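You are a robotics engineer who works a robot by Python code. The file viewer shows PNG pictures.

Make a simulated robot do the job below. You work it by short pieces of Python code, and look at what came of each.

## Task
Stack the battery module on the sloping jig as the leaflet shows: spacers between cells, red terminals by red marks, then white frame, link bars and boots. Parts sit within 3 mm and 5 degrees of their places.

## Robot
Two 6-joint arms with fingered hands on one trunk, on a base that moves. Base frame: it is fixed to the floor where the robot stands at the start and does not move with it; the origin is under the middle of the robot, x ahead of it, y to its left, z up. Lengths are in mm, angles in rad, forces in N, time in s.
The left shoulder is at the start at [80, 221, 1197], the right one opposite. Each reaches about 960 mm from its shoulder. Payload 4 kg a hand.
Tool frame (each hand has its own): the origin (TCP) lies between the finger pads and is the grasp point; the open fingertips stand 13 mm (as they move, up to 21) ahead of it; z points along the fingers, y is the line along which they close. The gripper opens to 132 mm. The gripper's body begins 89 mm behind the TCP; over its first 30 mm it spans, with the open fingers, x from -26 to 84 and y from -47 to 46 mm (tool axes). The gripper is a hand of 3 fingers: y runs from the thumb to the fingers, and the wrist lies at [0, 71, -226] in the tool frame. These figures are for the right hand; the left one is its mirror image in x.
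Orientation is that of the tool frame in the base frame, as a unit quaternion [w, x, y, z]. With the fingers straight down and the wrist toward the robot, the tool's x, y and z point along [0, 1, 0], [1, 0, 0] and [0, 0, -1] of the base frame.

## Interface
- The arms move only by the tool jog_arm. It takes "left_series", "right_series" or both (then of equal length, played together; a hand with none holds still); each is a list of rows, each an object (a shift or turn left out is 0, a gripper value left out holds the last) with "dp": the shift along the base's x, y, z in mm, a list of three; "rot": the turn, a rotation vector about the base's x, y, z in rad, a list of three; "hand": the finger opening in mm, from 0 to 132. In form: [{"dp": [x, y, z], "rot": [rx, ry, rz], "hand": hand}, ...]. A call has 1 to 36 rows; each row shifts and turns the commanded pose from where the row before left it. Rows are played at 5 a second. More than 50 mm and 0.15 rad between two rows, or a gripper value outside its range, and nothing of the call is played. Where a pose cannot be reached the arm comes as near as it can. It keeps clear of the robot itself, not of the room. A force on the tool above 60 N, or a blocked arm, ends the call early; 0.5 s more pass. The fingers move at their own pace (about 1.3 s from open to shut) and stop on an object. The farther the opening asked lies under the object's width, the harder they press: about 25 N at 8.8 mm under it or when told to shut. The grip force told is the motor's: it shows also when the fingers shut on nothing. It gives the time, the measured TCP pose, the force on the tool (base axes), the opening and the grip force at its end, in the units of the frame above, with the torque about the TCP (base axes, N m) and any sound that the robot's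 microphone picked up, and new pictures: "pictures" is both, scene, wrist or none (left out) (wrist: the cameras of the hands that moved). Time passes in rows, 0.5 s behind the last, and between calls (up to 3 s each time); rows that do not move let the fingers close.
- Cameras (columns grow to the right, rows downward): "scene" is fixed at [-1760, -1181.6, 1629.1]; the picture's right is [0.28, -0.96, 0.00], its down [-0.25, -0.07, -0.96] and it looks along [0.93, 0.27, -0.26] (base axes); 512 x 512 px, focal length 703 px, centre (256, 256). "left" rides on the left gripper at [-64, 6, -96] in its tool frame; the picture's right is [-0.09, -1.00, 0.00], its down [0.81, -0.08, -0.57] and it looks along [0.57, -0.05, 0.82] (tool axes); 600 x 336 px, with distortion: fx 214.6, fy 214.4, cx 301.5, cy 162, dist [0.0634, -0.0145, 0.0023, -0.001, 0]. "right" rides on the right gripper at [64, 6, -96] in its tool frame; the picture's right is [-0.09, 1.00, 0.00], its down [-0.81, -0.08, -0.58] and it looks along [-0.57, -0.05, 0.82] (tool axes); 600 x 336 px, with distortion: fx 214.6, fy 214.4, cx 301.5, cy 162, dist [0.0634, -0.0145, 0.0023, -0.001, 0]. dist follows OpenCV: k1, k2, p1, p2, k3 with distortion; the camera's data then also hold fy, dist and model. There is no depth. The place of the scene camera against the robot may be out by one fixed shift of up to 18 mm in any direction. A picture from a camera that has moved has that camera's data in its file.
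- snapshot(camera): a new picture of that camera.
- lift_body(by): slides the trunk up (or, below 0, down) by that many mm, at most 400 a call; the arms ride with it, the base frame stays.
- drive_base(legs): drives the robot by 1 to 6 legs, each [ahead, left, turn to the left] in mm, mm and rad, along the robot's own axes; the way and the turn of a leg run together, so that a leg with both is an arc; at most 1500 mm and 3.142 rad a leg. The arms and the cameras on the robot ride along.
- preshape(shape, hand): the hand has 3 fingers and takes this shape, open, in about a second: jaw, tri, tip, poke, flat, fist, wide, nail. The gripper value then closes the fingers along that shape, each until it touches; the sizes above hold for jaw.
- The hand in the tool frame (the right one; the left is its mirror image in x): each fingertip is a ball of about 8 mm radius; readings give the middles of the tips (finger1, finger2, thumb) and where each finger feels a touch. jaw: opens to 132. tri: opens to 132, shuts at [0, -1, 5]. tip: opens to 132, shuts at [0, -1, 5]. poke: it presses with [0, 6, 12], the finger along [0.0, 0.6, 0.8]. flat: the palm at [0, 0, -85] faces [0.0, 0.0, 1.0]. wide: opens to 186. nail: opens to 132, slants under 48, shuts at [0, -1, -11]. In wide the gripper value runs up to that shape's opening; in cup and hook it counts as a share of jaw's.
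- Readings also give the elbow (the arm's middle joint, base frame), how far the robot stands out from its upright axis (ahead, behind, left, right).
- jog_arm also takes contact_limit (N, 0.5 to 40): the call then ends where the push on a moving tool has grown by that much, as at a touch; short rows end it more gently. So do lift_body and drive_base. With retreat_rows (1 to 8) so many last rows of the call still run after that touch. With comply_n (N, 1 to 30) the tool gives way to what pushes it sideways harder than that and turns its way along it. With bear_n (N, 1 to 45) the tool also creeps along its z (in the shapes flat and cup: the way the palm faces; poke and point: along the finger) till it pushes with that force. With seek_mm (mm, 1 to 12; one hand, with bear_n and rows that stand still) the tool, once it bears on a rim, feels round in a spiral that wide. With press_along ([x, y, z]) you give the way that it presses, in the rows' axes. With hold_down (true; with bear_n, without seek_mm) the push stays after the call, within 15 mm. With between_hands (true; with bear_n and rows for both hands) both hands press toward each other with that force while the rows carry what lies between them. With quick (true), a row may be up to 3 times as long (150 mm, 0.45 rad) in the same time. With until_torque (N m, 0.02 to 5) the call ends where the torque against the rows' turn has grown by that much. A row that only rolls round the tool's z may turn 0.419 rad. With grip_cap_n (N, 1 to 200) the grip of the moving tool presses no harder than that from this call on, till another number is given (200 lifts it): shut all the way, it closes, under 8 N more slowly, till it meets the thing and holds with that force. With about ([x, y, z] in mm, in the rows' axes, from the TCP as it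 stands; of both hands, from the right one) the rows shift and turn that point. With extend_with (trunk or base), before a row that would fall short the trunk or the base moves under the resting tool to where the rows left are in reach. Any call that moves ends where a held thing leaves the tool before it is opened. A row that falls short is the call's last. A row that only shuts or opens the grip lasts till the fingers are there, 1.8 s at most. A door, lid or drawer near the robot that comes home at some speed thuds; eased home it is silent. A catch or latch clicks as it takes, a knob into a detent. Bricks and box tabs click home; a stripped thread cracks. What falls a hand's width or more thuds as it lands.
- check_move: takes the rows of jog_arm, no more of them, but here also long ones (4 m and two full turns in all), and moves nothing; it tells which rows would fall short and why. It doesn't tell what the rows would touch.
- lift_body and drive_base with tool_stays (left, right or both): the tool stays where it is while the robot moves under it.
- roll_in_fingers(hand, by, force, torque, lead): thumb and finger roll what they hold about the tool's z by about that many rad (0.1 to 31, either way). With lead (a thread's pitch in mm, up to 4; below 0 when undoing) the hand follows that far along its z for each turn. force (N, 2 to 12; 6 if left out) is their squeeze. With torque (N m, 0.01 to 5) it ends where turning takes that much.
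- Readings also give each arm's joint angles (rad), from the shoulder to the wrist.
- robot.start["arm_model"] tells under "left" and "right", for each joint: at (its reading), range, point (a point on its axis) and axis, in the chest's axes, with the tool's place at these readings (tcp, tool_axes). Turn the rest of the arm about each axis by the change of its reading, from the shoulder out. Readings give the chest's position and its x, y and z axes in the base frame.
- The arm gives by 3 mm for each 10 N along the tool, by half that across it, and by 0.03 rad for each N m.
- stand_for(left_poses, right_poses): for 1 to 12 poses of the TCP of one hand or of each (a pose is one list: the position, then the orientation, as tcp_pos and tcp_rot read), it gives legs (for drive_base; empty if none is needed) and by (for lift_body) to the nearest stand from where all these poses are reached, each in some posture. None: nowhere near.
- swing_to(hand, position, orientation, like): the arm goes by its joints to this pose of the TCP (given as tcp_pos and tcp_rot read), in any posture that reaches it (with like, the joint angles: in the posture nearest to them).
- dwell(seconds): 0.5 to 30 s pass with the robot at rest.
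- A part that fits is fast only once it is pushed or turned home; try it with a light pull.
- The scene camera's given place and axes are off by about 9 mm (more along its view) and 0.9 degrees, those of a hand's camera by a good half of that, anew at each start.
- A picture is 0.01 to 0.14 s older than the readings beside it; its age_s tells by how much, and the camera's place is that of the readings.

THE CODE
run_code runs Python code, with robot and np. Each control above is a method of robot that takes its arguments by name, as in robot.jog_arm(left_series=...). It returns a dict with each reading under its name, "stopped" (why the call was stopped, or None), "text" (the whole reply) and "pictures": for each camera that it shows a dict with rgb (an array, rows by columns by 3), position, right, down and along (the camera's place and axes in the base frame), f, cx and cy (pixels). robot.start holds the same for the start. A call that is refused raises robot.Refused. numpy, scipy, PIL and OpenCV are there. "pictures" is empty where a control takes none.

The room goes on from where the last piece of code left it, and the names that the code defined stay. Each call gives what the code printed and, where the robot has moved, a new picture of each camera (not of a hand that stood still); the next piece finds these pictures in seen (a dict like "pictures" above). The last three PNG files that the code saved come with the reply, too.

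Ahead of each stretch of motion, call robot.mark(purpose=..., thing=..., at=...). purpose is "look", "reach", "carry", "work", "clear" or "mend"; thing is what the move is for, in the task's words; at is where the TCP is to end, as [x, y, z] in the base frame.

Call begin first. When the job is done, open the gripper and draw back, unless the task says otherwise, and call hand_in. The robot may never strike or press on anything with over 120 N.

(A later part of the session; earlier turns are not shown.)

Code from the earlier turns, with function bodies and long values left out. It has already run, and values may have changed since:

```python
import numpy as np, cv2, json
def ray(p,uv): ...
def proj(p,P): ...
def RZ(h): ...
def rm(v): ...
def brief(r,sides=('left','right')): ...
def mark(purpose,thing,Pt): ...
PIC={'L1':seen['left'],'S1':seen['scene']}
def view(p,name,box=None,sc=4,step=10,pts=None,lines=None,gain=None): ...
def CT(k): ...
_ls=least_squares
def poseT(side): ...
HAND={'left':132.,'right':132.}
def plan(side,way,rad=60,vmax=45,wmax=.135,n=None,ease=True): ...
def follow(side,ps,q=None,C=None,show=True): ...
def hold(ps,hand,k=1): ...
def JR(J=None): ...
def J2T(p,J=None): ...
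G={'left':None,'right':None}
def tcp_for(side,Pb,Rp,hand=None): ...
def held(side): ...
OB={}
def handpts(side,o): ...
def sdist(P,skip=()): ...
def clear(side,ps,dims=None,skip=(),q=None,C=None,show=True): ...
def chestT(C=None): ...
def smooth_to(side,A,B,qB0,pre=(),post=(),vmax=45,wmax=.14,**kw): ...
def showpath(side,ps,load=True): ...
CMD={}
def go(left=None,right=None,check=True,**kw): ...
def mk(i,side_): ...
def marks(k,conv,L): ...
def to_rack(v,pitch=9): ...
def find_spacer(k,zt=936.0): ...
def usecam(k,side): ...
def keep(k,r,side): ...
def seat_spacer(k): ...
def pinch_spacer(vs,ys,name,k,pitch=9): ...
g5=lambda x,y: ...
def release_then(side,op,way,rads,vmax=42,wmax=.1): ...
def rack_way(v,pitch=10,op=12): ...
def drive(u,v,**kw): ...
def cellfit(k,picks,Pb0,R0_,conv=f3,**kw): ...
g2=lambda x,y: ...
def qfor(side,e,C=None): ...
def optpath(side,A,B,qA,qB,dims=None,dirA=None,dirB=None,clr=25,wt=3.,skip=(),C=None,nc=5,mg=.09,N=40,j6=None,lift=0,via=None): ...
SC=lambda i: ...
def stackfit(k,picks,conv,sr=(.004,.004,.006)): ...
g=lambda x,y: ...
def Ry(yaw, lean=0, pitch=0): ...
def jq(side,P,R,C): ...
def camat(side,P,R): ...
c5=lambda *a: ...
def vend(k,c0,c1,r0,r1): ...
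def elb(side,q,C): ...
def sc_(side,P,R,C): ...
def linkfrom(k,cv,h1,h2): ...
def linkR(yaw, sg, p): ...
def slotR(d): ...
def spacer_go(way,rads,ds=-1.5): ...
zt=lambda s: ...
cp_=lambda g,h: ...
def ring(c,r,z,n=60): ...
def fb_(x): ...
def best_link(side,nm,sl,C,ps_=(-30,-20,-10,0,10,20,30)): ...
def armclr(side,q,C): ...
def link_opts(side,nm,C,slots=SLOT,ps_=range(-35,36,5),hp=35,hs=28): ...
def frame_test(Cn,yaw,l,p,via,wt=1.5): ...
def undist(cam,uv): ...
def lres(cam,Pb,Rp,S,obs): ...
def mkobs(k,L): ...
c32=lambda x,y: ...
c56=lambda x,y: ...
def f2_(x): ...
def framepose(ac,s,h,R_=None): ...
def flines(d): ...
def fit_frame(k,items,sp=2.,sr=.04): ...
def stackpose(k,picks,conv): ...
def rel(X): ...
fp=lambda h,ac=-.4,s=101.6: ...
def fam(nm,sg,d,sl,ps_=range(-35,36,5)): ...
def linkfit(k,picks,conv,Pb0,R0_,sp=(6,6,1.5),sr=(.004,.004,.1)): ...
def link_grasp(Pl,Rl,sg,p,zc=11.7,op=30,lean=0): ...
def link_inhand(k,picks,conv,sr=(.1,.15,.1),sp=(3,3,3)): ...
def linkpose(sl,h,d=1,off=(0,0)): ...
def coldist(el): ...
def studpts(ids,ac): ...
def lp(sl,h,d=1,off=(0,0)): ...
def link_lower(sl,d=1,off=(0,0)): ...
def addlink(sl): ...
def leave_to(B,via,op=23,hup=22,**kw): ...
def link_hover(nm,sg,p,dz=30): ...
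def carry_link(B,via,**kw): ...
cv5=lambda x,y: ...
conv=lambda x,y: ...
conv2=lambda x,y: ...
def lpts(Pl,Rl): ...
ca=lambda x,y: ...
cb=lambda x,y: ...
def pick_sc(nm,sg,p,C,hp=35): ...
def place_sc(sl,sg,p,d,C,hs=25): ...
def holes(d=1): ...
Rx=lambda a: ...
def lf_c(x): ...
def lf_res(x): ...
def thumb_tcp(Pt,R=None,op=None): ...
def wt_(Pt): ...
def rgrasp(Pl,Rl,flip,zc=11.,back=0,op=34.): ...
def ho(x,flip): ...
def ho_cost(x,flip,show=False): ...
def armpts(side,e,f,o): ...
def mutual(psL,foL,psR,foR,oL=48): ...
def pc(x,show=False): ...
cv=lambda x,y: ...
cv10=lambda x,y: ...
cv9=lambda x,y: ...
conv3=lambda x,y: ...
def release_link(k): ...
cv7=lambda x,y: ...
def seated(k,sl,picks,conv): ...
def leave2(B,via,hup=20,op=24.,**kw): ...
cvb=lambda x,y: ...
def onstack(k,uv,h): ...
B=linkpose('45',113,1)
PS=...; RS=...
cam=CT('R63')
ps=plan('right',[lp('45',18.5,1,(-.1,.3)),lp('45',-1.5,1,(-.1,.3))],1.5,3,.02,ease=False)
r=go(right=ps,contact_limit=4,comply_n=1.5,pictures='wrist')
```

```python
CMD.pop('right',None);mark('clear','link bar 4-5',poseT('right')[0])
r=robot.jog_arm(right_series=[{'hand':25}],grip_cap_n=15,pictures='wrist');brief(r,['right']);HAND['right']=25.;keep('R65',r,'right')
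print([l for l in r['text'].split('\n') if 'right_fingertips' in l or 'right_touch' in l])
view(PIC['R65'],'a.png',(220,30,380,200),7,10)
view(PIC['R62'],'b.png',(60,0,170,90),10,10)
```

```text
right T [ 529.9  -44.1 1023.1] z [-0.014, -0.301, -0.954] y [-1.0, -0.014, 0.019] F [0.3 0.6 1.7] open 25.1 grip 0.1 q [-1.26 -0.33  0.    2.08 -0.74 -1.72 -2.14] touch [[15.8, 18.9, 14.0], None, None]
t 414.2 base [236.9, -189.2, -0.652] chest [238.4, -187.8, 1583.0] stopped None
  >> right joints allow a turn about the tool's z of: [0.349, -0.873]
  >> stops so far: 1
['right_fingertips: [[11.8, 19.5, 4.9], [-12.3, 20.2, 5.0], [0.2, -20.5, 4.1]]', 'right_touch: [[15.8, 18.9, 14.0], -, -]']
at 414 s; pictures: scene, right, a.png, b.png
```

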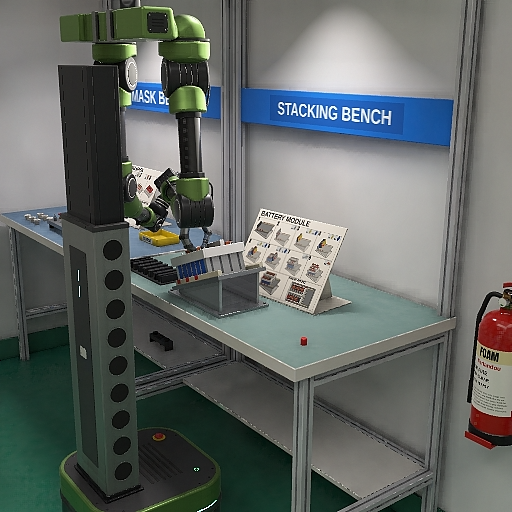

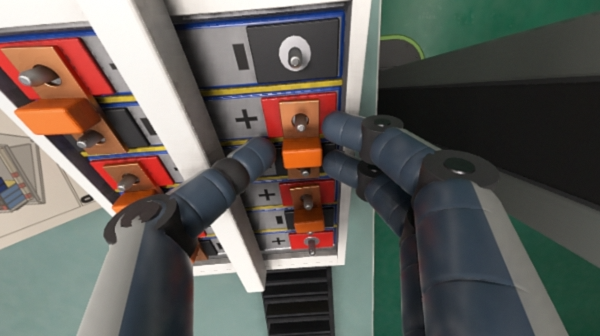

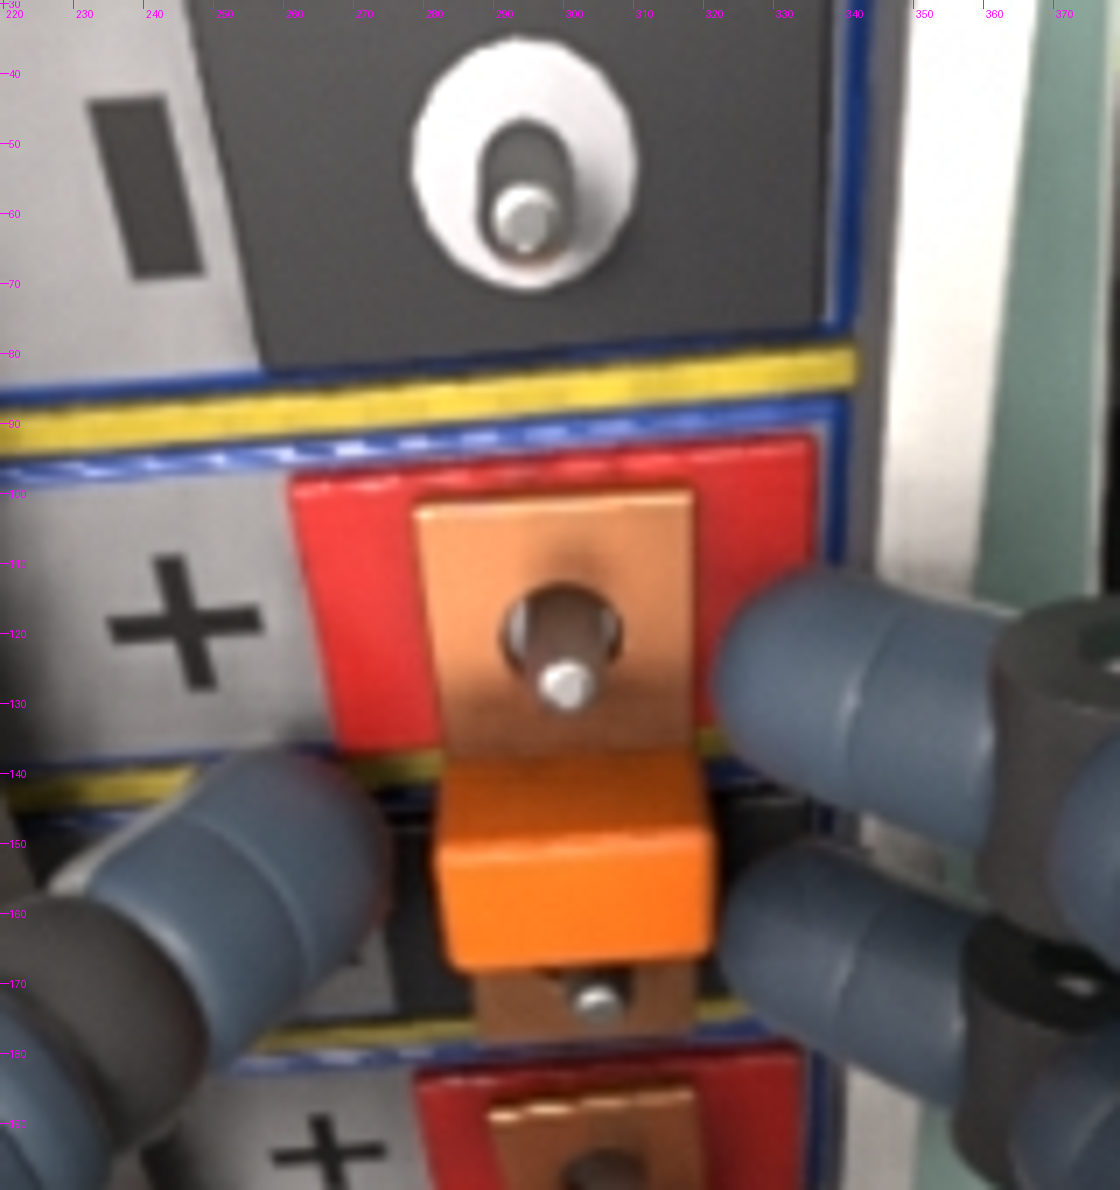

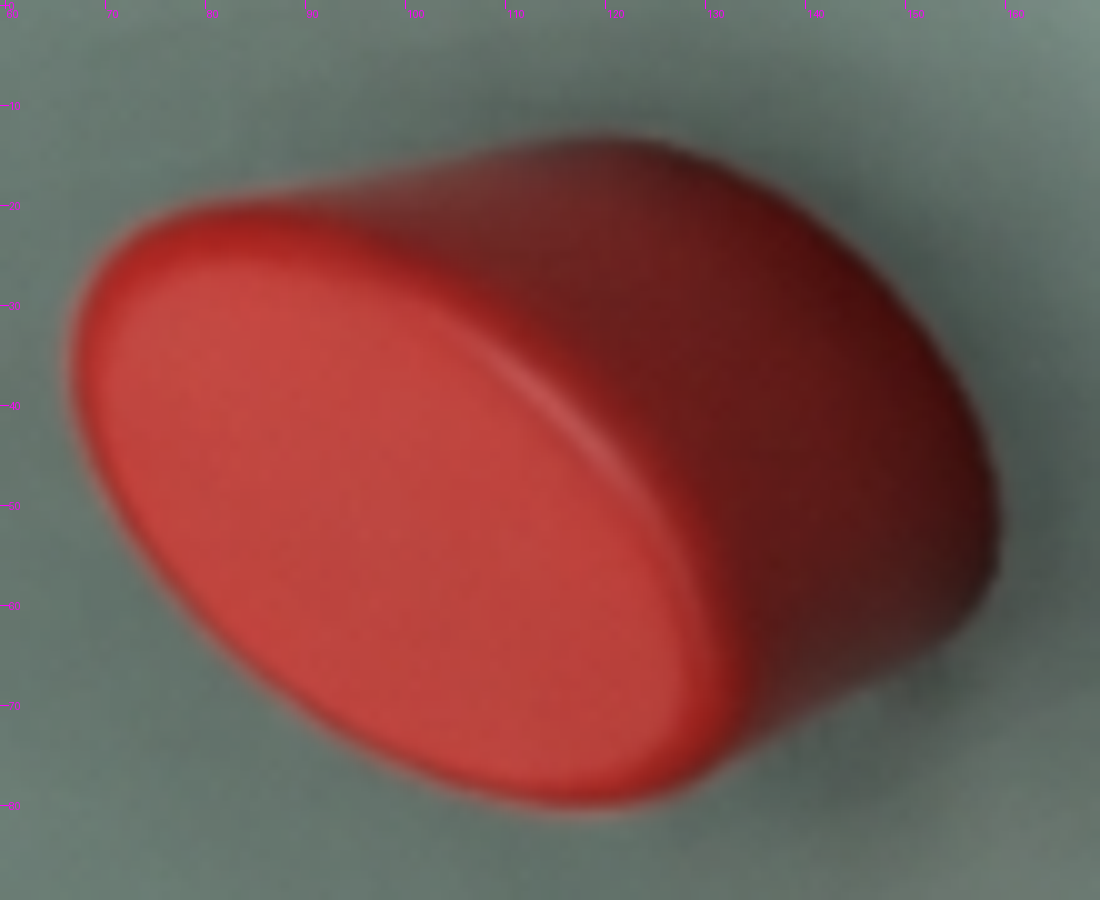

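```python
addlink('45')
import cv2
def contour(k,box,kind,thr=None,up=4):
    im=np.asarray(PIC[k]['rgb'],np.float32)[box[1]:box[3],box[0]:box[2]]
    im=cv2.resize(im,None,fx=up,fy=up,interpolation=cv2.INTER_CUBIC)
    f=(im[...,0]-im[...,1]) if kind=='red' else -im[...,1]
    m=(f>thr).astype(np.uint8);cs,_=cv2.findContours(m,cv2.RETR_EXTERNAL,cv2.CHAIN_APPROX_NONE);c=max(cs,key=cv2.contourArea)[:,0,:].astype(float)
    c=c[::max(1,len(c)//60)];return (c+.5)/up-.5+[box[0],box[1]]
def cylres(k,pts,base,ax,Rr,H,rr=1.):
    cam=CT(k);out=[]
    for u in pts:
        o,r_=ray(cam,u);t0=(base+ax*H/2-o)@r_;X=o+r_*np.linspace(t0-22,t0+22,221)[:,None]-base;h=X@ax;rad=np.linalg.norm(X-h[:,None]*ax,axis=1)
        q=np.c_[rad-Rr+rr,np.abs(h-H/2)-H/2+rr];out.append((np.linalg.norm(np.maximum(q,0),axis=1)+np.minimum(q.max(1),0)-rr).min())
    return np.array(out)
print(np.asarray(PIC['R62']['rgb'])[[5,40,40,50],[100,100,145,165]], np.asarray(PIC['R39']['rgb'])[[115,135,143,160],[500,495,520,530]],np.asarray(PIC['R40']['rgb'])[[125,155,168,200],[560,550,590,580]])
cR={'R61':contour('R61',(110,0,200,70),'red',5),'R62':contour('R62',(55,0,175,95),'red',5)}
cB={'R39':contour('R39',(474,112,545,160),'blk',-115)}
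Z=np.array([0,0,1.])
s=_ls(lambda x:np.concatenate([cylres(k,c,np.array([x[0]+(x[4] if k=='R62' else 0),x[1]+(x[5] if k=='R62' else 0),841.7]),Z,x[2],x[3]) for k,c in cR.items()]+[x[4:]*.3]),[564,-557,9.5,20,0,0],loss='soft_l1',f_scale=.3);print('red',s.x,np.std(s.fun))
BR=s.x
s=_ls(lambda x:cylres('R39',cB['R39'],np.array([x[0],x[1],842.3]),Z,x[2],x[3]),[987,-172,9.5,20],loss='soft_l1',f_scale=.3);print('black',s.x,np.std(s.fun))
BB=s.x
```

```text
[[ 99 113 106]
 [192  71  65]
 [ 86  22  19]
 [ 73  84  79]] [[163 186 177]
 [ 31  35  32]
 [ 93  90  92]
 [181 207 195]] [[156 178 170]
 [ 29  32  30]
 [ 81  79  79]
 [169 196 187]]
red [ 563.23 -557.49    9.53   20.49    1.88   -1.13] 0.13093372085509147
black [ 987.25 -174.51    9.36   19.66] 0.8721840224793489
at 414 s; pictures: none, as the robot has not moved
```

```python
def Rrel_b(p,l=0): return linkR(0,-1,p)[0]@rm([np.radians(l),0,0])
def boot_tcp(Pb,Rb,p,l=0,zc=15.,op=33.):
    R=Rb@Rrel_b(p,l);return (np.array(Pb,float)+Rb[:,2]*zc-R@[0,1.9,5.0],R,op)
def stud(i,h=91.7): return J2T([-52.5+.5,SC(i),h])
def Rstud(psi): return slotR(1)@RZ(np.radians(psi))
C0=chestT()[0]
def bpick(P,C,p,l,ys=range(-180,180,15),behind=False):
    o=[]
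    for y in ys:
        e=boot_tcp(P,RZ(np.radians(y)),p,l);a,q=sc_('right',e[0],e[1],C)
        if q is None or a<.03: continue
        e2=boot_tcp(np.array(P)+[0,0,35],RZ(np.radians(y)),p,l);a=min(a+(.15 if q[3]<.6 else 0),sc_('right',e2[0],e2[1],C)[0])
        s_='%d:m%.2f j7 %.1f'%(y,a,q[6])
        if behind:
            cl,wl=armclr('right',q,C);H=handpts('right',33);dd=(sdist(e[0]+H[:,:3]@e[1].T,('table','bootB'))[0]-H[:,3]).min()
            if cl<55 or wl<55 or dd<10: continue
            s_+=' clr%.0f w%.0f h%.0f j4 %.2f'%(cl,wl,dd,q[3])
        o.append(s_)
    return o
def bplace(i,C,p,l):
    o=[]
    for y in range(-180,180,15):
        a=[];
        for hh in(91.7,116):
            e=boot_tcp(stud(i,hh),Rstud(y),p,l);a_,q=sc_('right',e[0],e[1],C);a.append(a_)
        if min(a)>.03: o.append('%d:m%.2f j7 %.1f'%(y,min(a),q[6]))
    return o
PR_=[564,-558,841.7];PB_=[987.3,-174.5,842.2]
print('red pick B',bpick(PR_,C0,-4,0,range(0,181,15)))
print('red place B',bplace(1,C0,-4,0))
for C in ([440,26,1583],[440,-30,1583],[420,0,1583],[400,0,1583],[440,0,1560]):
    C=np.array(C,float)
    for p,l in((0,0),(-8,0),(8,0),(0,8),(0,-8)):
        print(C,p,l,'\n   pick',bpick(PB_,C,p,l,behind=True),'\n   place',bplace(6,C,p,l))
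```

```text
red pick B ['0:m-0.01 j7 0.5', '15:m-0.05 j7 0.3', '30:m-0.06 j7 0.0', '45:m-0.04 j7 -0.2', '60:m0.01 j7 -0.4', '75:m0.09 j7 -0.6', '90:m0.20 j7 -0.8', '105:m0.34 j7 -1.0', '120:m0.49 j7 -1.2', '135:m0.66 j7 -1.4', '150:m0.84 j7 -1.7', '165:m0.91 j7 -1.9', '180:m0.64 j7 -2.3']
red place B ['-15:m0.10 j7 -1.8', '0:m0.24 j7 -2.0', '15:m0.37 j7 -2.3', '30:m0.49 j7 -2.5', '45:m0.23 j7 -2.8', '75:m0.04 j7 3.0', '90:m0.30 j7 2.7', '105:m0.38 j7 2.5', '120:m0.26 j7 2.3', '135:m0.12 j7 2.1']
[ 440.   26. 1583.] 0 0 
   pick ['30:m0.31 j7 0.8 clr60 w85 h33 j4 0.58', '150:m0.28 j7 -0.8 clr69 w85 h34 j4 0.52'] 
   place ['45:m0.04 j7 -2.3', '60:m0.12 j7 -2.6', '75:m0.11 j7 -2.9', '105:m0.12 j7 2.7', '120:m0.14 j7 2.4', '135:m0.17 j7 2.2', '150:m0.04 j7 2.0']
[ 440.   26. 1583.] -8 0 
   pick ['0:m0.37 j7 1.3 clr57 w87 h12 j4 0.57', '135:m0.21 j7 -0.5 clr61 w94 h43 j4 0.57'] 
   place ['30:m0.05 j7 -2.0', '45:m0.11 j7 -2.3', '60:m0.10 j7 -2.7', '90:m0.10 j7 2.9', '105:m0.15 j7 2.6', '120:m0.20 j7 2.4', '135:m0.08 j7 2.2']
[ 440.   26. 1583.] 8 0 
   pick ['-180:m0.30 j7 -1.2 clr68 w87 h37 j4 0.50', '60:m0.17 j7 0.3 clr73 w76 h25 j4 0.42'] 
   place ['105:m0.10 j7 2.9', '120:m0.10 j7 2.5', '135:m0.11 j7 2.2', '150:m0.14 j7 1.9']
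[ 440.   26. 1583.] 0 8 
   pick [] 
   place ['75:m0.08 j7 -2.8', '105:m0.08 j7 2.6', '120:m0.12 j7 2.2', '135:m0.16 j7 2.0']
[ 440.   26. 1583.] 0 -8 
   pick ['60:m0.20 j7 0.5 clr59 w88 h37 j4 0.69', '75:m0.16 j7 0.3 clr62 w85 h34 j4 0.66', '90:m0.14 j7 0.0 clr64 w83 h32 j4 0.64', '105:m0.15 j7 -0.2 clr64 w85 h33 j4 0.65', '120:m0.19 j7 -0.4 clr61 w88 h36 j4 0.68', '135:m0.25 j7 -0.6 clr56 w94 h41 j4 0.72'] 
   place ['30:m0.12 j7 -2.2', '45:m0.20 j7 -2.4', '60:m0.18 j7 -2.7', '75:m0.06 j7 -2.9', '105:m0.17 j7 2.8', '120:m0.19 j7 2.6', '135:m0.18 j7 2.3', '150:m0.06 j7 2.1']
[ 440.  -30. 1583.] 0 0 
   pick ['30:m0.37 j7 0.9 clr58 w85 h33 j4 0.59', '165:m0.34 j7 -0.9 clr59 w102 h51 j4 0.55'] 
   place ['30:m0.07 j7 -2.2', '45:m0.11 j7 -2.4', '60:m0.17 j7 -2.6', '75:m0.10 j7 -2.9', '105:m0.21 j7 2.8', '120:m0.23 j7 2.5', '135:m0.20 j7 2.3', '150:m0.05 j7 2.1']
[ 440.  -30. 1583.] -8 0 
   pick ['0:m0.40 j7 1.4 clr55 w87 h12 j4 0.60'] 
   place ['15:m0.06 j7 -1.9', '30:m0.12 j7 -2.1', '45:m0.19 j7 -2.4', '60:m0.18 j7 -2.7', '105:m0.24 j7 2.8', '120:m0.23 j7 2.5', '135:m0.09 j7 2.4']
[ 440.  -30. 1583.] 8 0 
   pick ['-165:m0.35 j7 -1.3 clr56 w106 h51 j4 0.55', '60:m0.21 j7 0.4 clr70 w76 h25 j4 0.45'] 
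   place ['60:m0.05 j7 -2.6', '75:m0.10 j7 -2.9', '105:m0.15 j7 2.9', '120:m0.18 j7 2.5', '135:m0.20 j7 2.3', '150:m0.16 j7 2.0']
[ 440.  -30. 1583.] 0 8 
   pick [] 
   place ['60:m0.06 j7 -2.5', '75:m0.15 j7 -2.8', '105:m0.16 j7 2.7', '120:m0.19 j7 2.4', '135:m0.23 j7 2.2', '150:m0.05 j7 2.0']
[ 440.  -30. 1583.] 0 -8 
   pick ['60:m0.24 j7 0.6 clr60 w88 h37 j4 0.66', '75:m0.19 j7 0.4 clr64 w85 h34 j4 0.62', '90:m0.16 j7 0.1 clr67 w83 h32 j4 0.59', '105:m0.16 j7 -0.1 clr67 w85 h33 j4 0.59', '120:m0.18 j7 -0.3 clr64 w88 h36 j4 0.61', '135:m0.23 j7 -0.5 clr60 w94 h41 j4 0.65'] 
   place ['30:m0.07 j7 -2.3', '45:m0.18 j7 -2.5', '60:m0.26 j7 -2.7', '75:m0.06 j7 -2.9', '105:m0.15 j7 2.8', '120:m0.23 j7 2.6', '135:m0.14 j7 2.4']
[ 420.    0. 1583.] 0 0 
   pick [] 
   place ['30:m0.14 j7 -2.2', '45:m0.19 j7 -2.4', '60:m0.17 j7 -2.7', '90:m0.05 j7 3.0', '105:m0.16 j7 2.6', '120:m0.19 j7 2.4', '135:m0.15 j7 2.2']
[ 420.    0. 1583.] -8 0 
   pick [] 
   place ['15:m0.14 j7 -1.9', '30:m0.17 j7 -2.2', '45:m0.14 j7 -2.5', '60:m0.14 j7 -2.8', '90:m0.14 j7 2.9', '105:m0.21 j7 2.6', '120:m0.18 j7 2.4', '135:m0.04 j7 2.2']
[ 420.    0. 1583.] 8 0 
   pick ['45:m0.19 j7 0.5 clr62 w94 h43 j4 0.39'] 
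   place ['30:m0.06 j7 -2.3', '45:m0.09 j7 -2.5', '60:m0.12 j7 -2.7', '75:m0.09 j7 -2.9', '105:m0.14 j7 2.7', '120:m0.14 j7 2.4', '135:m0.16 j7 2.1', '150:m0.11 j7 1.9']
[ 420.    0. 1583.] 0 8 
   pick [] 
   place ['60:m0.13 j7 -2.6', '75:m0.05 j7 -3.0', '90:m0.10 j7 2.9', '105:m0.12 j7 2.5', '120:m0.16 j7 2.2', '135:m0.15 j7 2.1']
[ 420.    0. 1583.] 0 -8 
   pick ['45:m0.33 j7 0.7 clr62 w94 h43 j4 0.54', '60:m0.26 j7 0.5 clr70 w88 h37 j4 0.46', '120:m0.20 j7 -0.3 clr75 w88 h36 j4 0.40', '135:m0.28 j7 -0.6 clr68 w94 h41 j4 0.48', '150:m0.35 j7 -0.8 clr60 w101 h48 j4 0.57'] 
   place ['30:m0.14 j7 -2.3', '45:m0.24 j7 -2.6', '60:m0.21 j7 -2.8', '105:m0.22 j7 2.7', '120:m0.22 j7 2.5', '135:m0.12 j7 2.3']
[ 400.    0. 1583.] 0 0 
   pick [] 
   place ['15:m0.08 j7 -2.1', '30:m0.23 j7 -2.3', '45:m0.19 j7 -2.5', '60:m0.17 j7 -2.8', '90:m0.16 j7 2.8', '105:m0.17 j7 2.5', '120:m0.20 j7 2.3', '135:m0.10 j7 2.1']
[ 400.    0. 1583.] -8 0 
   pick [] 
   place ['15:m0.20 j7 -2.0', '30:m0.17 j7 -2.3', '45:m0.15 j7 -2.6', '60:m0.09 j7 -2.9', '90:m0.18 j7 2.8', '105:m0.22 j7 2.5', '120:m0.14 j7 2.3']
[ 400.    0. 1583.] 8 0 
   pick [] 
   place ['30:m0.12 j7 -2.4', '45:m0.19 j7 -2.5', '60:m0.21 j7 -2.8', '90:m0.06 j7 2.9', '105:m0.14 j7 2.6', '120:m0.15 j7 2.3', '135:m0.17 j7 2.0', '150:m0.05 j7 1.8']
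[ 400.    0. 1583.] 0 8 
   pick [] 
   place ['15:m0.05 j7 -2.0', '30:m0.08 j7 -2.2', '45:m0.16 j7 -2.4', '60:m0.13 j7 -2.7', '90:m0.11 j7 2.7', '105:m0.14 j7 2.4', '120:m0.18 j7 2.2', '135:m0.09 j7 2.0']
[ 400.    0. 1583.] 0 -8 
   pick ['15:m0.30 j7 1.1 clr55 w110 h32 j4 0.50', '165:m0.19 j7 -0.9 clr64 w110 h57 j4 0.39'] 
   place ['15:m0.07 j7 -2.2', '30:m0.18 j7 -2.4', '45:m0.24 j7 -2.6', '60:m0.12 j7 -2.9', '90:m0.11 j7 2.9', '105:m0.23 j7 2.6', '120:m0.19 j7 2.4', '135:m0.08 j7 2.2']
[ 440.    0. 1560.] 0 0 
   pick ['45:m0.16 j7 0.7 clr57 w71 h20 j4 0.67', '135:m0.11 j7 -0.6 clr66 w71 h20 j4 0.58'] 
   place ['30:m0.03 j7 -2.2', '45:m0.08 j7 -2.4', '60:m0.11 j7 -2.6', '75:m0.09 j7 -2.9', '105:m0.09 j7 2.8', '120:m0.12 j7 2.5', '135:m0.14 j7 2.3']
[ 440.    0. 1560.] -8 0 
   pick ['15:m0.30 j7 1.2 clr56 w71 h13 j4 0.65', '105:m0.04 j7 -0.0 clr81 w61 h10 j4 0.41', '120:m0.06 j7 -0.2 clr63 w76 h25 j4 0.58'] 
   place ['30:m0.09 j7 -2.1', '45:m0.08 j7 -2.4', '60:m0.07 j7 -2.7', '105:m0.13 j7 2.7', '120:m0.17 j7 2.5']
[ 440.    0. 1560.] 8 0 
   pick ['75:m0.05 j7 0.2 clr67 w61 h10 j4 0.55', '165:m0.27 j7 -1.0 clr69 w71 h20 j4 0.53'] 
   place ['75:m0.06 j7 -2.8', '105:m0.07 j7 2.9', '120:m0.07 j7 2.5', '135:m0.09 j7 2.2', '150:m0.11 j7 2.0']
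[ 440.    0. 1560.] 0 8 
   pick ['30:m0.22 j7 0.8 clr58 w69 h18 j4 0.52'] 
   place ['75:m0.04 j7 -2.8', '105:m0.05 j7 2.7', '120:m0.08 j7 2.4', '135:m0.14 j7 2.2']
[ 440.    0. 1560.] 0 -8 
   pick [] 
   place ['30:m0.03 j7 -2.3', '45:m0.14 j7 -2.5', '60:m0.17 j7 -2.7', '75:m0.05 j7 -3.0', '105:m0.16 j7 2.8', '120:m0.17 j7 2.6', '135:m0.09 j7 2.4']
at 414 s; pictures: none, as the robot has not moved
```

```python
C0=chestT()[0]
RbR=RZ(np.radians(130));e=boot_tcp(PR_,RbR,-4,0,op=36.);B=(e[0]+[0,0,32],e[1],36.)
ps=leave2(B,[(520,-110,1090),(525,-250,1085),(550,-480,980)],op=25.)
showpath('right',ps,False);fo=clear('right',ps)
mark('clear','link bar 4-5',ps[2][0])
r=go(right=ps[:3],pictures='wrist');keep('R66',r,'right')
view(PIC['R66'],'a.png',(220,20,380,260),5,10)
```

```text
531,-42,1028 t18; 531,-39,1035 t18; 531,-36,1043 t18; 531,-37,1055 t16; 535,-50,1075 t14; 543,-75,1089 t12; 552,-105,1097 t10; 562,-139,1099 t9; 571,-173,1094 t9; 577,-207,1084 t8; 581,-242,1070 t8; 583,-277,1055 t8; 584,-312,1039 t7; 583,-349,1023 t6; 582,-387,1006 t6; 578,-426,990 t5; 574,-464,972 t4; 570,-500,954 t3; 566,-529,936 t3; 563,-549,917 t3; 563,-557,901 t4; 563,-558,893 t4
right rows 22 worst margin (np.float64(0.09), 5) maxerr 0.0 q end [ 0.89 -0.04  0.    1.46 -0.71 -1.39 -1.44] elbow [ 396. -243. 1207.] min elbow z 1206
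h-2:studs m0.28 | h5:studs m0.26 | h13:lk45 m0.24 | h22:barS m0.19 | h29:barS m0.13 | h31:barS m0.09 | h31:barS m0.09 | h35:barS m0.11 | h39:barS m0.16 | h59:barS m0.19 | h79:frameS m0.23 | h66:slope m0.27 | h70:slope m0.33 | h89:slope m0.39 | h116:slope m0.47 | h132:table m0.56 | h113:bootR m0.60 | h84:bootR m0.62 | h63:bootR m0.63 | h43:bootR m0.63 | h28:bootR m0.62 | h20:bootR m0.61
right T [ 528.4  -38.5 1042. ] z [-0.014, -0.301, -0.954] y [-1.0, -0.014, 0.019] F [ 0.2  0.1 -0.3] open 25.1 grip 0.0 q [-1.27 -0.3   0.    2.12 -0.75 -1.77 -2.17] touch None
t 415.3 base [236.9, -189.2, -0.652] chest [238.5, -187.7, 1582.9] stopped None
  >> right joints allow a turn about the tool's z of: [0.349, -0.873]
  >> stops so far: 1
  err right [-2.7 -1.8 -1.8] [-0.01 -0.13  0.01]
at 415 s; pictures: scene, right, a.png
```

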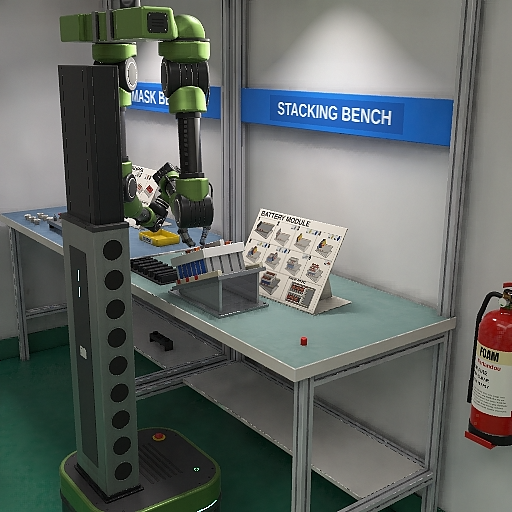

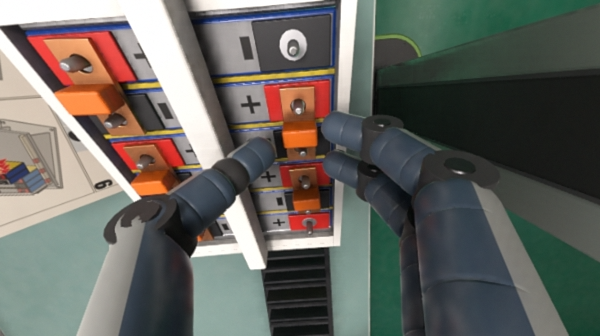

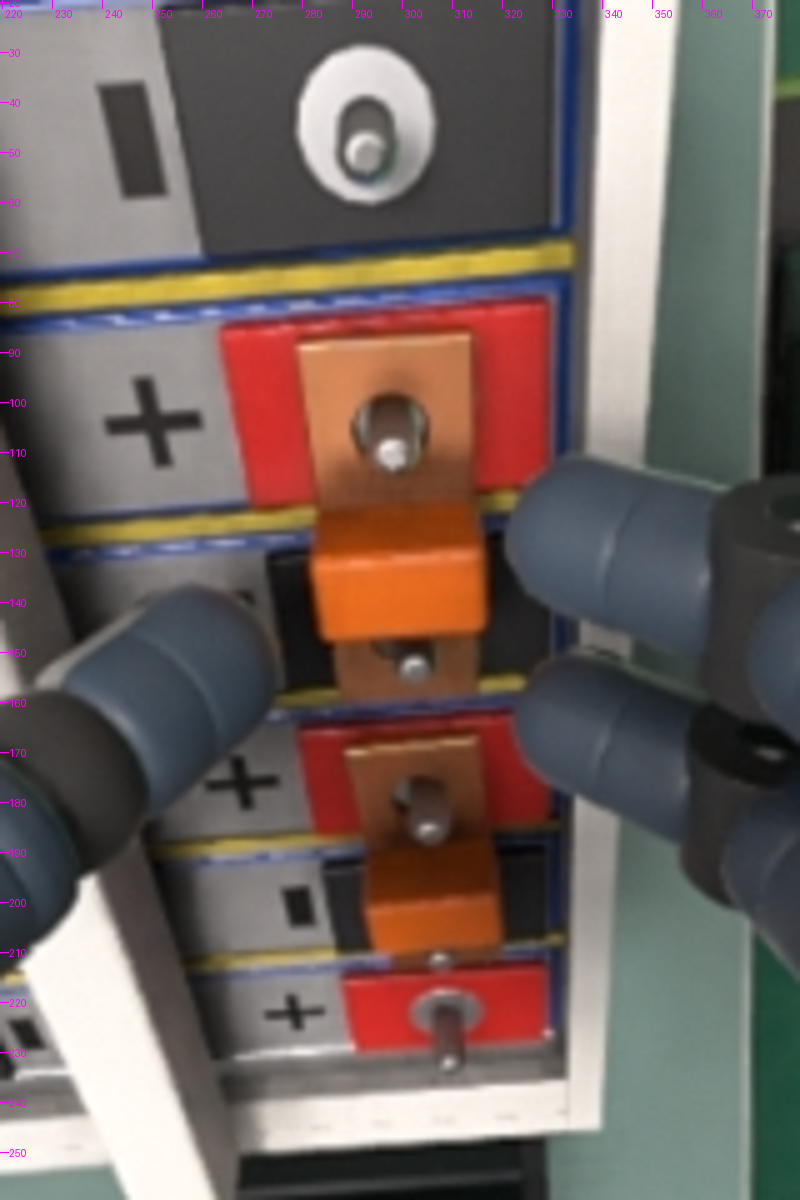

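```python
mark('reach','red boot',B[0])
r=go(right=ps[3:],pictures='wrist');keep('R67',r,'right')
u=np.ravel(proj(CT('R67'),[564,-558,852]));print(u)
bx=(int(u[0])-35,int(u[1])-38,int(u[0])+30,int(u[1])+38)
c=contour('R67',bx,'red',5)
s=_ls(lambda x:np.r_[cylres('R67',c,x[:3],Z,9.53,20.45),(x[2]-841.7)*.3],[564,-558,841.7],loss='soft_l1',f_scale=.3);print(s.x,np.std(s.fun))
view(PIC['R67'],'a.png',bx,10,10,pts=c)
```

```text
right T [ 562.7 -558.9  892.9] z [0.043, -0.049, -0.998] y [0.768, 0.64, 0.001] F [-0.7 -0.4  0.2] open 36.7 grip 0.1 q [ 0.89 -0.04  0.    1.46 -0.71 -1.4  -1.44] touch None
t 419.5 base [236.8, -189.2, -0.652] chest [239.1, -188.0, 1584.1] stopped None
  >> right joints allow a turn about the tool's z of: [1.571, -1.222]
  >> stops so far: 1
  err right [-0.4 -0.7 -0.4] [ 0.26  0.11 -0.17]
[297.97 115.26]
[ 564.33 -556.93  844.31] 0.21419707410135566
at 419 s; pictures: scene, right, a.png
```

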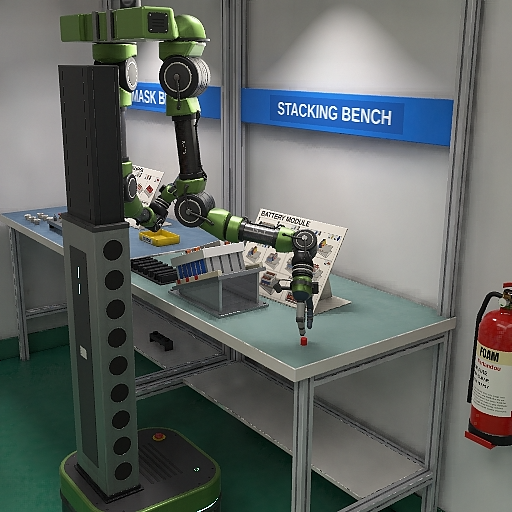

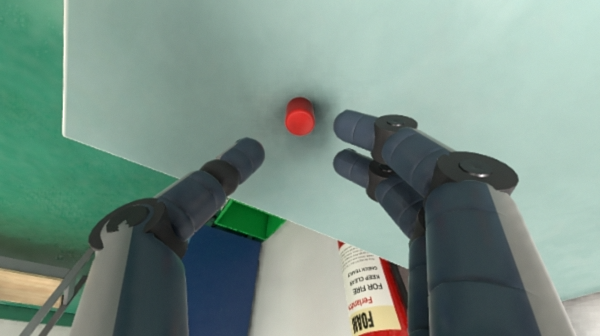

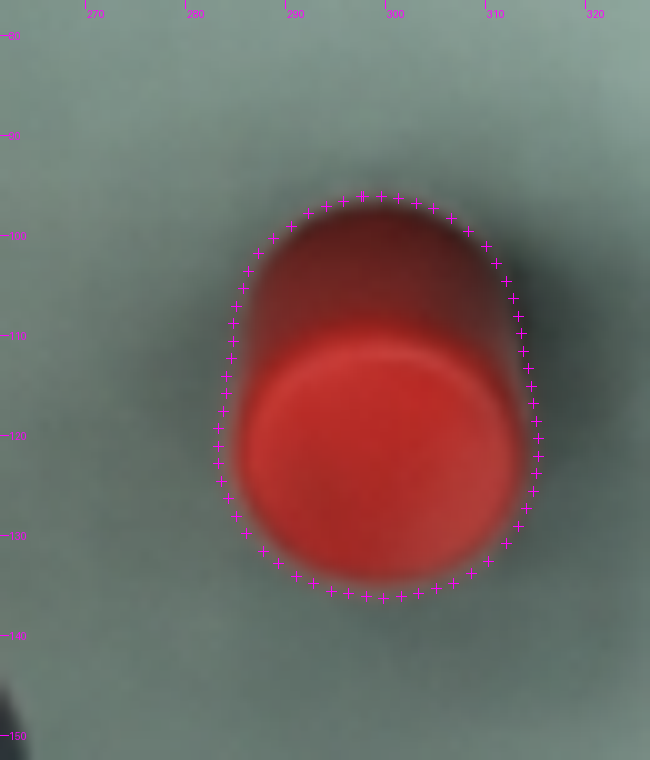

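```python
cs={'R61':contour('R61',(110,0,200,70),'red',28),'R62':contour('R62',(55,0,175,95),'red',28),'R67':contour('R67',bx,'red',28)}
ks=list(cs)
s=_ls(lambda x:np.concatenate([cylres(k,cs[k],np.array([x[2+2*i],x[3+2*i],841.7]),Z,x[0],x[1]) for i,k in enumerate(ks)]),[9.2,20]+[564,-557]*3,loss='soft_l1',f_scale=.3);print(s.x,np.std(s.fun))
BRAD,BH=s.x[:2];Pb=np.array([s.x[6],s.x[7],841.7])
e=boot_tcp(Pb,RbR,-4,0,zc=14.8,op=36.);CMD.pop('right',None);HAND['right']=36.
ps=plan('right',[(e[0]+[0,0,16],e[1],36.),e],8,8,.06);ps=hold(hold(ps,36.),0.)
showpath('right',ps,False)
mark('reach','red boot',e[0])
r=go(right=ps,contact_limit=4,grip_cap_n=12,pictures='wrist');keep('R68',r,'right')
print([l for l in r['text'].split('\n') if 'right_fingertips' in l])
view(PIC['R68'],'a.png',(255,90,355,190),10,10)
```

```text
[   9.24   20.02  562.88 -557.61  564.75 -558.77  565.21 -558.33] 0.22535896876048894
564,-558,890 t4; 563,-558,883 t4; 563,-559,876 t4; 563,-559,869 t4; 563,-559,863 t4; 563,-559,861 t4; 563,-559,861 t4; 563,-559,861 t4
right T [ 562.9 -560.1  858.9] z [0.047, -0.053, -0.997] y [0.763, 0.647, 0.001] F [0.2 0.3 0.5] open 10.7 grip 11.4 q [ 0.9  -0.01  0.    1.32 -0.72 -1.3  -1.38] touch [[7.5, 7.8, 5.6], [-7.0, 7.0, 5.8], [-0.2, -6.9, 5.6]]
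t 423.4 base [236.9, -189.2, -0.652] chest [239.1, -188.1, 1584.0] stopped None
  >> right joints allow a turn about the tool's z of: [4.887, -1.222]
  >> stops so far: 1
  err right [-0.6 -0.8 -2.6] [-0.   -0.08  0.31]
['right_fingertips: [[12.0, 12.7, 4.3], [-11.9, 9.9, 5.0], [-0.8, -13.1, 3.0]]']
at 423 s; pictures: scene, right, a.png
```

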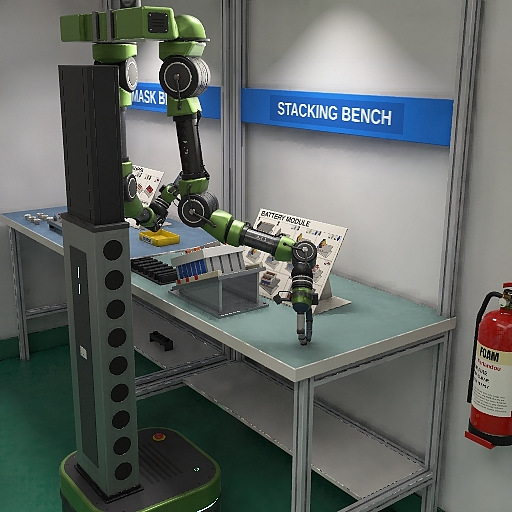

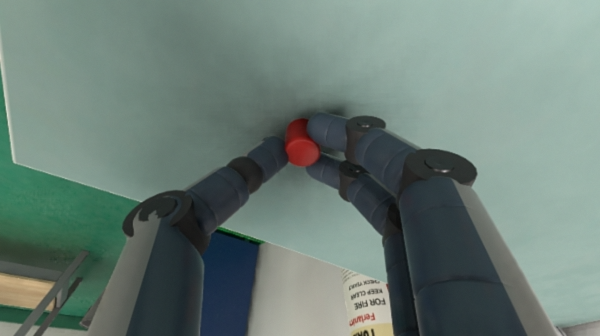

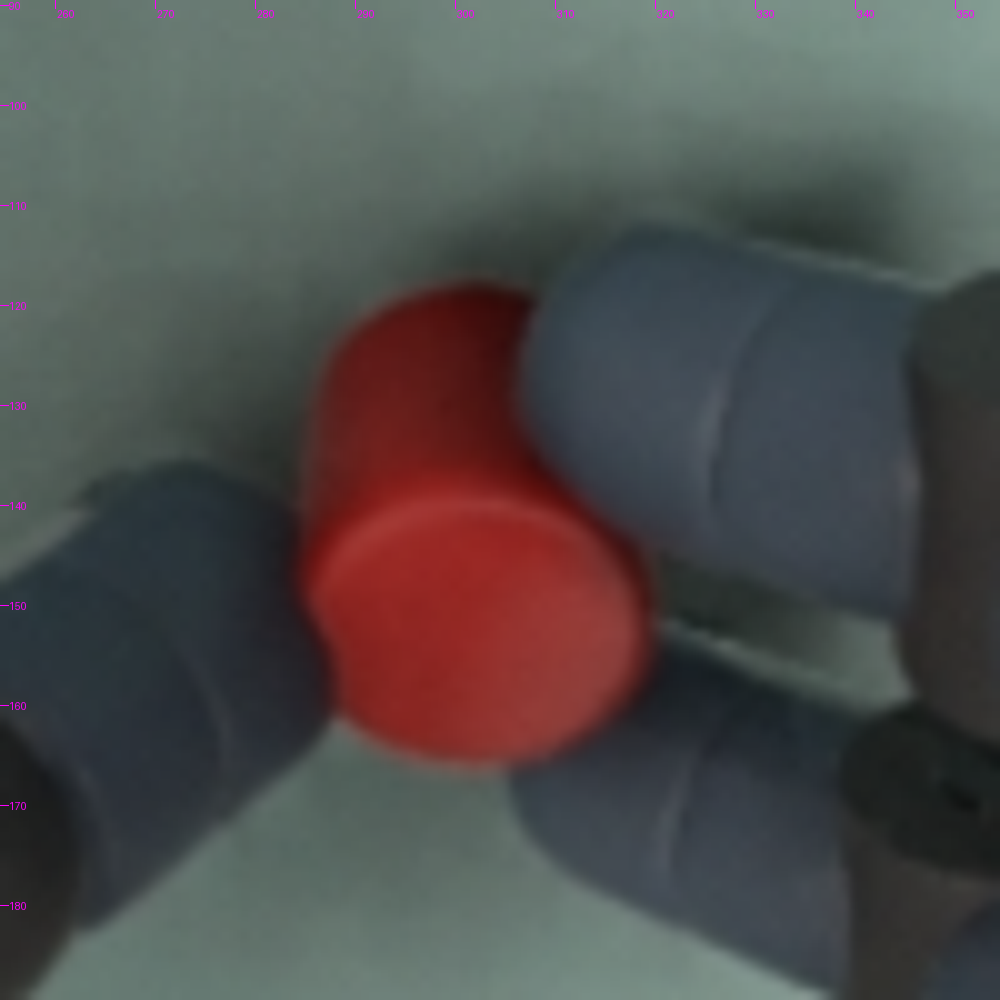

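```python
BDIM=(19,19,20)
def boot_inhand(k,pts,conv,sa=.03,sp=(2,2,1.5)):
    Pb,Rp=held('right');c=[conv(*u) for u in pts]
    def f(x):
        Rr=Rp@rm([x[3],x[4],0]);return np.r_[cylres(k,c,Pb+Rp@x[:3],Rr[:,2],BRAD,BH)/.2,x[:3]/np.array(sp),x[3:]/sa]
    s=_ls(f,np.zeros(5),diff_step=None,x_scale=[1,1,1,.05,.05]);P,R=poseT('right');Pn=Pb+Rp@s.x[:3];Rn=Rp@rm([s.x[3],s.x[4],0])
    G['right']=(R.T@(Pn-P),R.T@Rn);print('shift',s.x[:3].round(2),'tilt',np.degrees(s.x[3:]).round(1),'rms %.2f'%(np.std(s.fun[:len(c)])*.2),'base in tool',G['right'][0],'axis',G['right'][1][:,2].round(3),'centre at tips',G['right'][0]+G['right'][1][:,2]*((5.5-G['right'][0][2])/G['right'][1][2,2]))
P,R=poseT('right');G['right']=(R.T@(Pb-P),R.T@RbR);print(G['right'][0])
cvB=lambda x,y:(x/10+254.5,y/10+89.5)
boot_inhand('R68',[(520,290),(480,282),(430,287),(380,310),(340,348),(318,395),(305,460),(652,590),(657,630),(645,680),(600,728),(540,760),(480,771),(420,763),(370,742),(345,720)],cvB)
B=tcp_for('right',stud(1,112),Rstud(0),0.);C0=chestT()[0];print(B[0],jq('right',B[0],B[1],C0))
OB.pop('bootR',None)
P,R=poseT('right');CMD.pop('right',None);HAND['right']=0.;A=(P+[0,0,6],R,0)
ps=smooth_to('right',A,B,qfor('right',B),dims=BDIM,dirA=[0,.1,1],dirB=-JR()[:,2]+[0,.5,0],clr=30,wt=.2,nc=5,via=[(550,-480,960),(510,-220,1090),(515,-20,1075)],vmax=46,wmax=.147);showpath('right',ps);fo=clear('right',ps,BDIM)
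PL,RL=poseT('left');eLp=[(PL,RL,60.)];print(mutual(eLp,follow('left',eLp,show=False),ps,fo,60)[-5:])
```

```text
[ 2.65  3.23 18.89]
shift [0.86 1.14 0.68] tilt [-1.4 -0.9] rms 0.10 base in tool [ 3.46  2.1  18.15] axis [-0.09 -0.02 -1.  ] centre at tips [2.35 1.81 5.5 ]
[ 527.87   64.56 1005.17] m0.27 j4 1.79 j7 -2.01
563,-558,882 t2; 565,-535,921 t4; 568,-501,951 t6; 570,-462,975 t7; 571,-422,995 t8; 571,-380,1013 t8; 570,-337,1030 t8; 565,-295,1045 t7; 559,-256,1058 t6; 553,-222,1069 t6; 548,-189,1079 t5; 543,-156,1086 t4; 538,-122,1089 t4; 532,-86,1087 t4; 526,-46,1078 t5; 524,-7,1064 t7; 524,27,1048 t11; 526,53,1029 t16; 527,63,1013 t19; 527,64,1005 t21
right rows 20 worst margin (np.float64(0.09), 13) maxerr 0.0 q end [-1.37 -0.07  0.    1.79 -0.77 -1.74 -2.01] elbow [ 384. -214. 1208.] min elbow z 1207
h27:table p22:table m0.67 | h66:table p60:table m0.61 | h95:table p90:table m0.54 | h119:table p114:table m0.48 | h139:table p134:table m0.43 | h118:slope p135:slope m0.37 | h92:slope p102:slope m0.33 | h71:slope p73:slope m0.28 | h65:rail-1 p65:slope m0.21 | h70:frameS p67:rail-1 m0.16 | h49:frameS p56:frameS m0.13 | h37:barS p35:frameS m0.12 | h34:barS p30:barS m0.11 | h32:barS p30:studs m0.09 | h40:barS p34:studs m0.09 | h40:lk45 p33:lk45 m0.11 | h37:lk23 p31:lk23 m0.14 | h31:lk23 p26:lk23 m0.19 | h21:studs p15:studs m0.24 | h14:studs p8:studs m0.27
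[118, 76, 41, 23, 18]
at 423 s; pictures: none, as the robot has not moved
```

```python
PSI=16
B=tcp_for('right',stud(1,112),Rstud(PSI),0.)
ps=smooth_to('right',A,B,qfor('right',B),dims=BDIM,dirA=[0,.1,1],dirB=-JR()[:,2]+[0,.5,0],clr=30,wt=.2,nc=5,via=[(550,-480,960),(510,-220,1090),(515,-20,1075)],vmax=46,wmax=.147);showpath('right',ps);fo=clear('right',ps,BDIM)
md=mutual(eLp,follow('left',eLp,show=False),ps,fo,60);print(md[-5:])
if min(md)>28:
    mark('carry','red boot',B[0])
    r=go(right=ps,pictures='wrist');keep('R69',r,'right')
    print([l for l in r['text'].split('\n') if 'right_fingertips' in l or 'heard' in l])
    view(PIC['R69'],'a.png',(255,70,355,190),10,10)
    view(PIC['R69'],'b.png',(120,0,400,220),5,20)
```

```text
563,-560,877 t2; 564,-546,903 t3; 566,-520,927 t5; 568,-485,949 t7; 571,-446,970 t9; 572,-406,989 t10; 572,-366,1008 t11; 570,-325,1026 t12; 565,-288,1043 t13; 559,-253,1057 t13; 553,-220,1070 t13; 547,-187,1080 t13; 541,-154,1087 t13; 534,-120,1089 t13; 528,-84,1086 t13; 524,-46,1078 t14; 523,-6,1064 t15; 524,28,1048 t17; 526,53,1029 t18; 527,63,1013 t20; 527,64,1005 t21
right rows 21 worst margin (np.float64(0.09), 13) maxerr 0.0 q end [-1.34 -0.11  0.    1.85 -0.65 -1.59 -2.25] elbow [ 381. -229. 1207.] min elbow z 1207
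h21:table p16:table m0.68 | h48:table p43:table m0.67 | h71:table p66:table m0.65 | h93:table p88:table m0.62 | h113:table p108:table m0.58 | h132:table p128:table m0.52 | h103:slope p123:slope m0.45 | h78:slope p91:slope m0.37 | h63:slope p66:slope m0.30 | h63:rail-1 p63:slope m0.24 | h66:frameS p67:rail-1 m0.20 | h47:frameS p57:frameS m0.15 | h36:frameS p36:frameS m0.12 | h32:barS p31:frameS m0.09 | h34:barS p31:studs m0.09 | h41:studs p35:studs m0.11 | h42:lk45 p34:lk45 m0.15 | h38:lk23 p32:lk23 m0.22 | h30:lk23 p26:studs m0.31 | h21:studs p15:studs m0.38 | h14:studs p8:studs m0.42
[114, 79, 52, 40, 38]
right T [ 524.4   68.4 1004.7] z [-0.002, -0.264, -0.965] y [-0.959, -0.274, 0.077] F [-0.6 -0.9  0.2] open 10.0 grip 12.7 q [-1.35 -0.11  0.    1.85 -0.65 -1.6  -2.24] touch [[8.3, 7.6, 4.8], [-7.3, 7.1, 4.7], [0.4, -7.0, 4.6]]
t 428.3 base [236.8, -189.2, -0.652] chest [239.5, -186.8, 1582.6] stopped None
  >> right joints allow a turn about the tool's z of: [0.698, -0.698]
  >> stops so far: 1
  err right [-2.9  3.5 -0.3] [ 0.12  0.01 -0.17]
['right_fingertips: [[12.0, 12.7, 4.3], [-11.9, 9.9, 5.0], [-0.8, -13.1, 3.0]]']
at 428 s; pictures: scene, right, a.png, b.png
```

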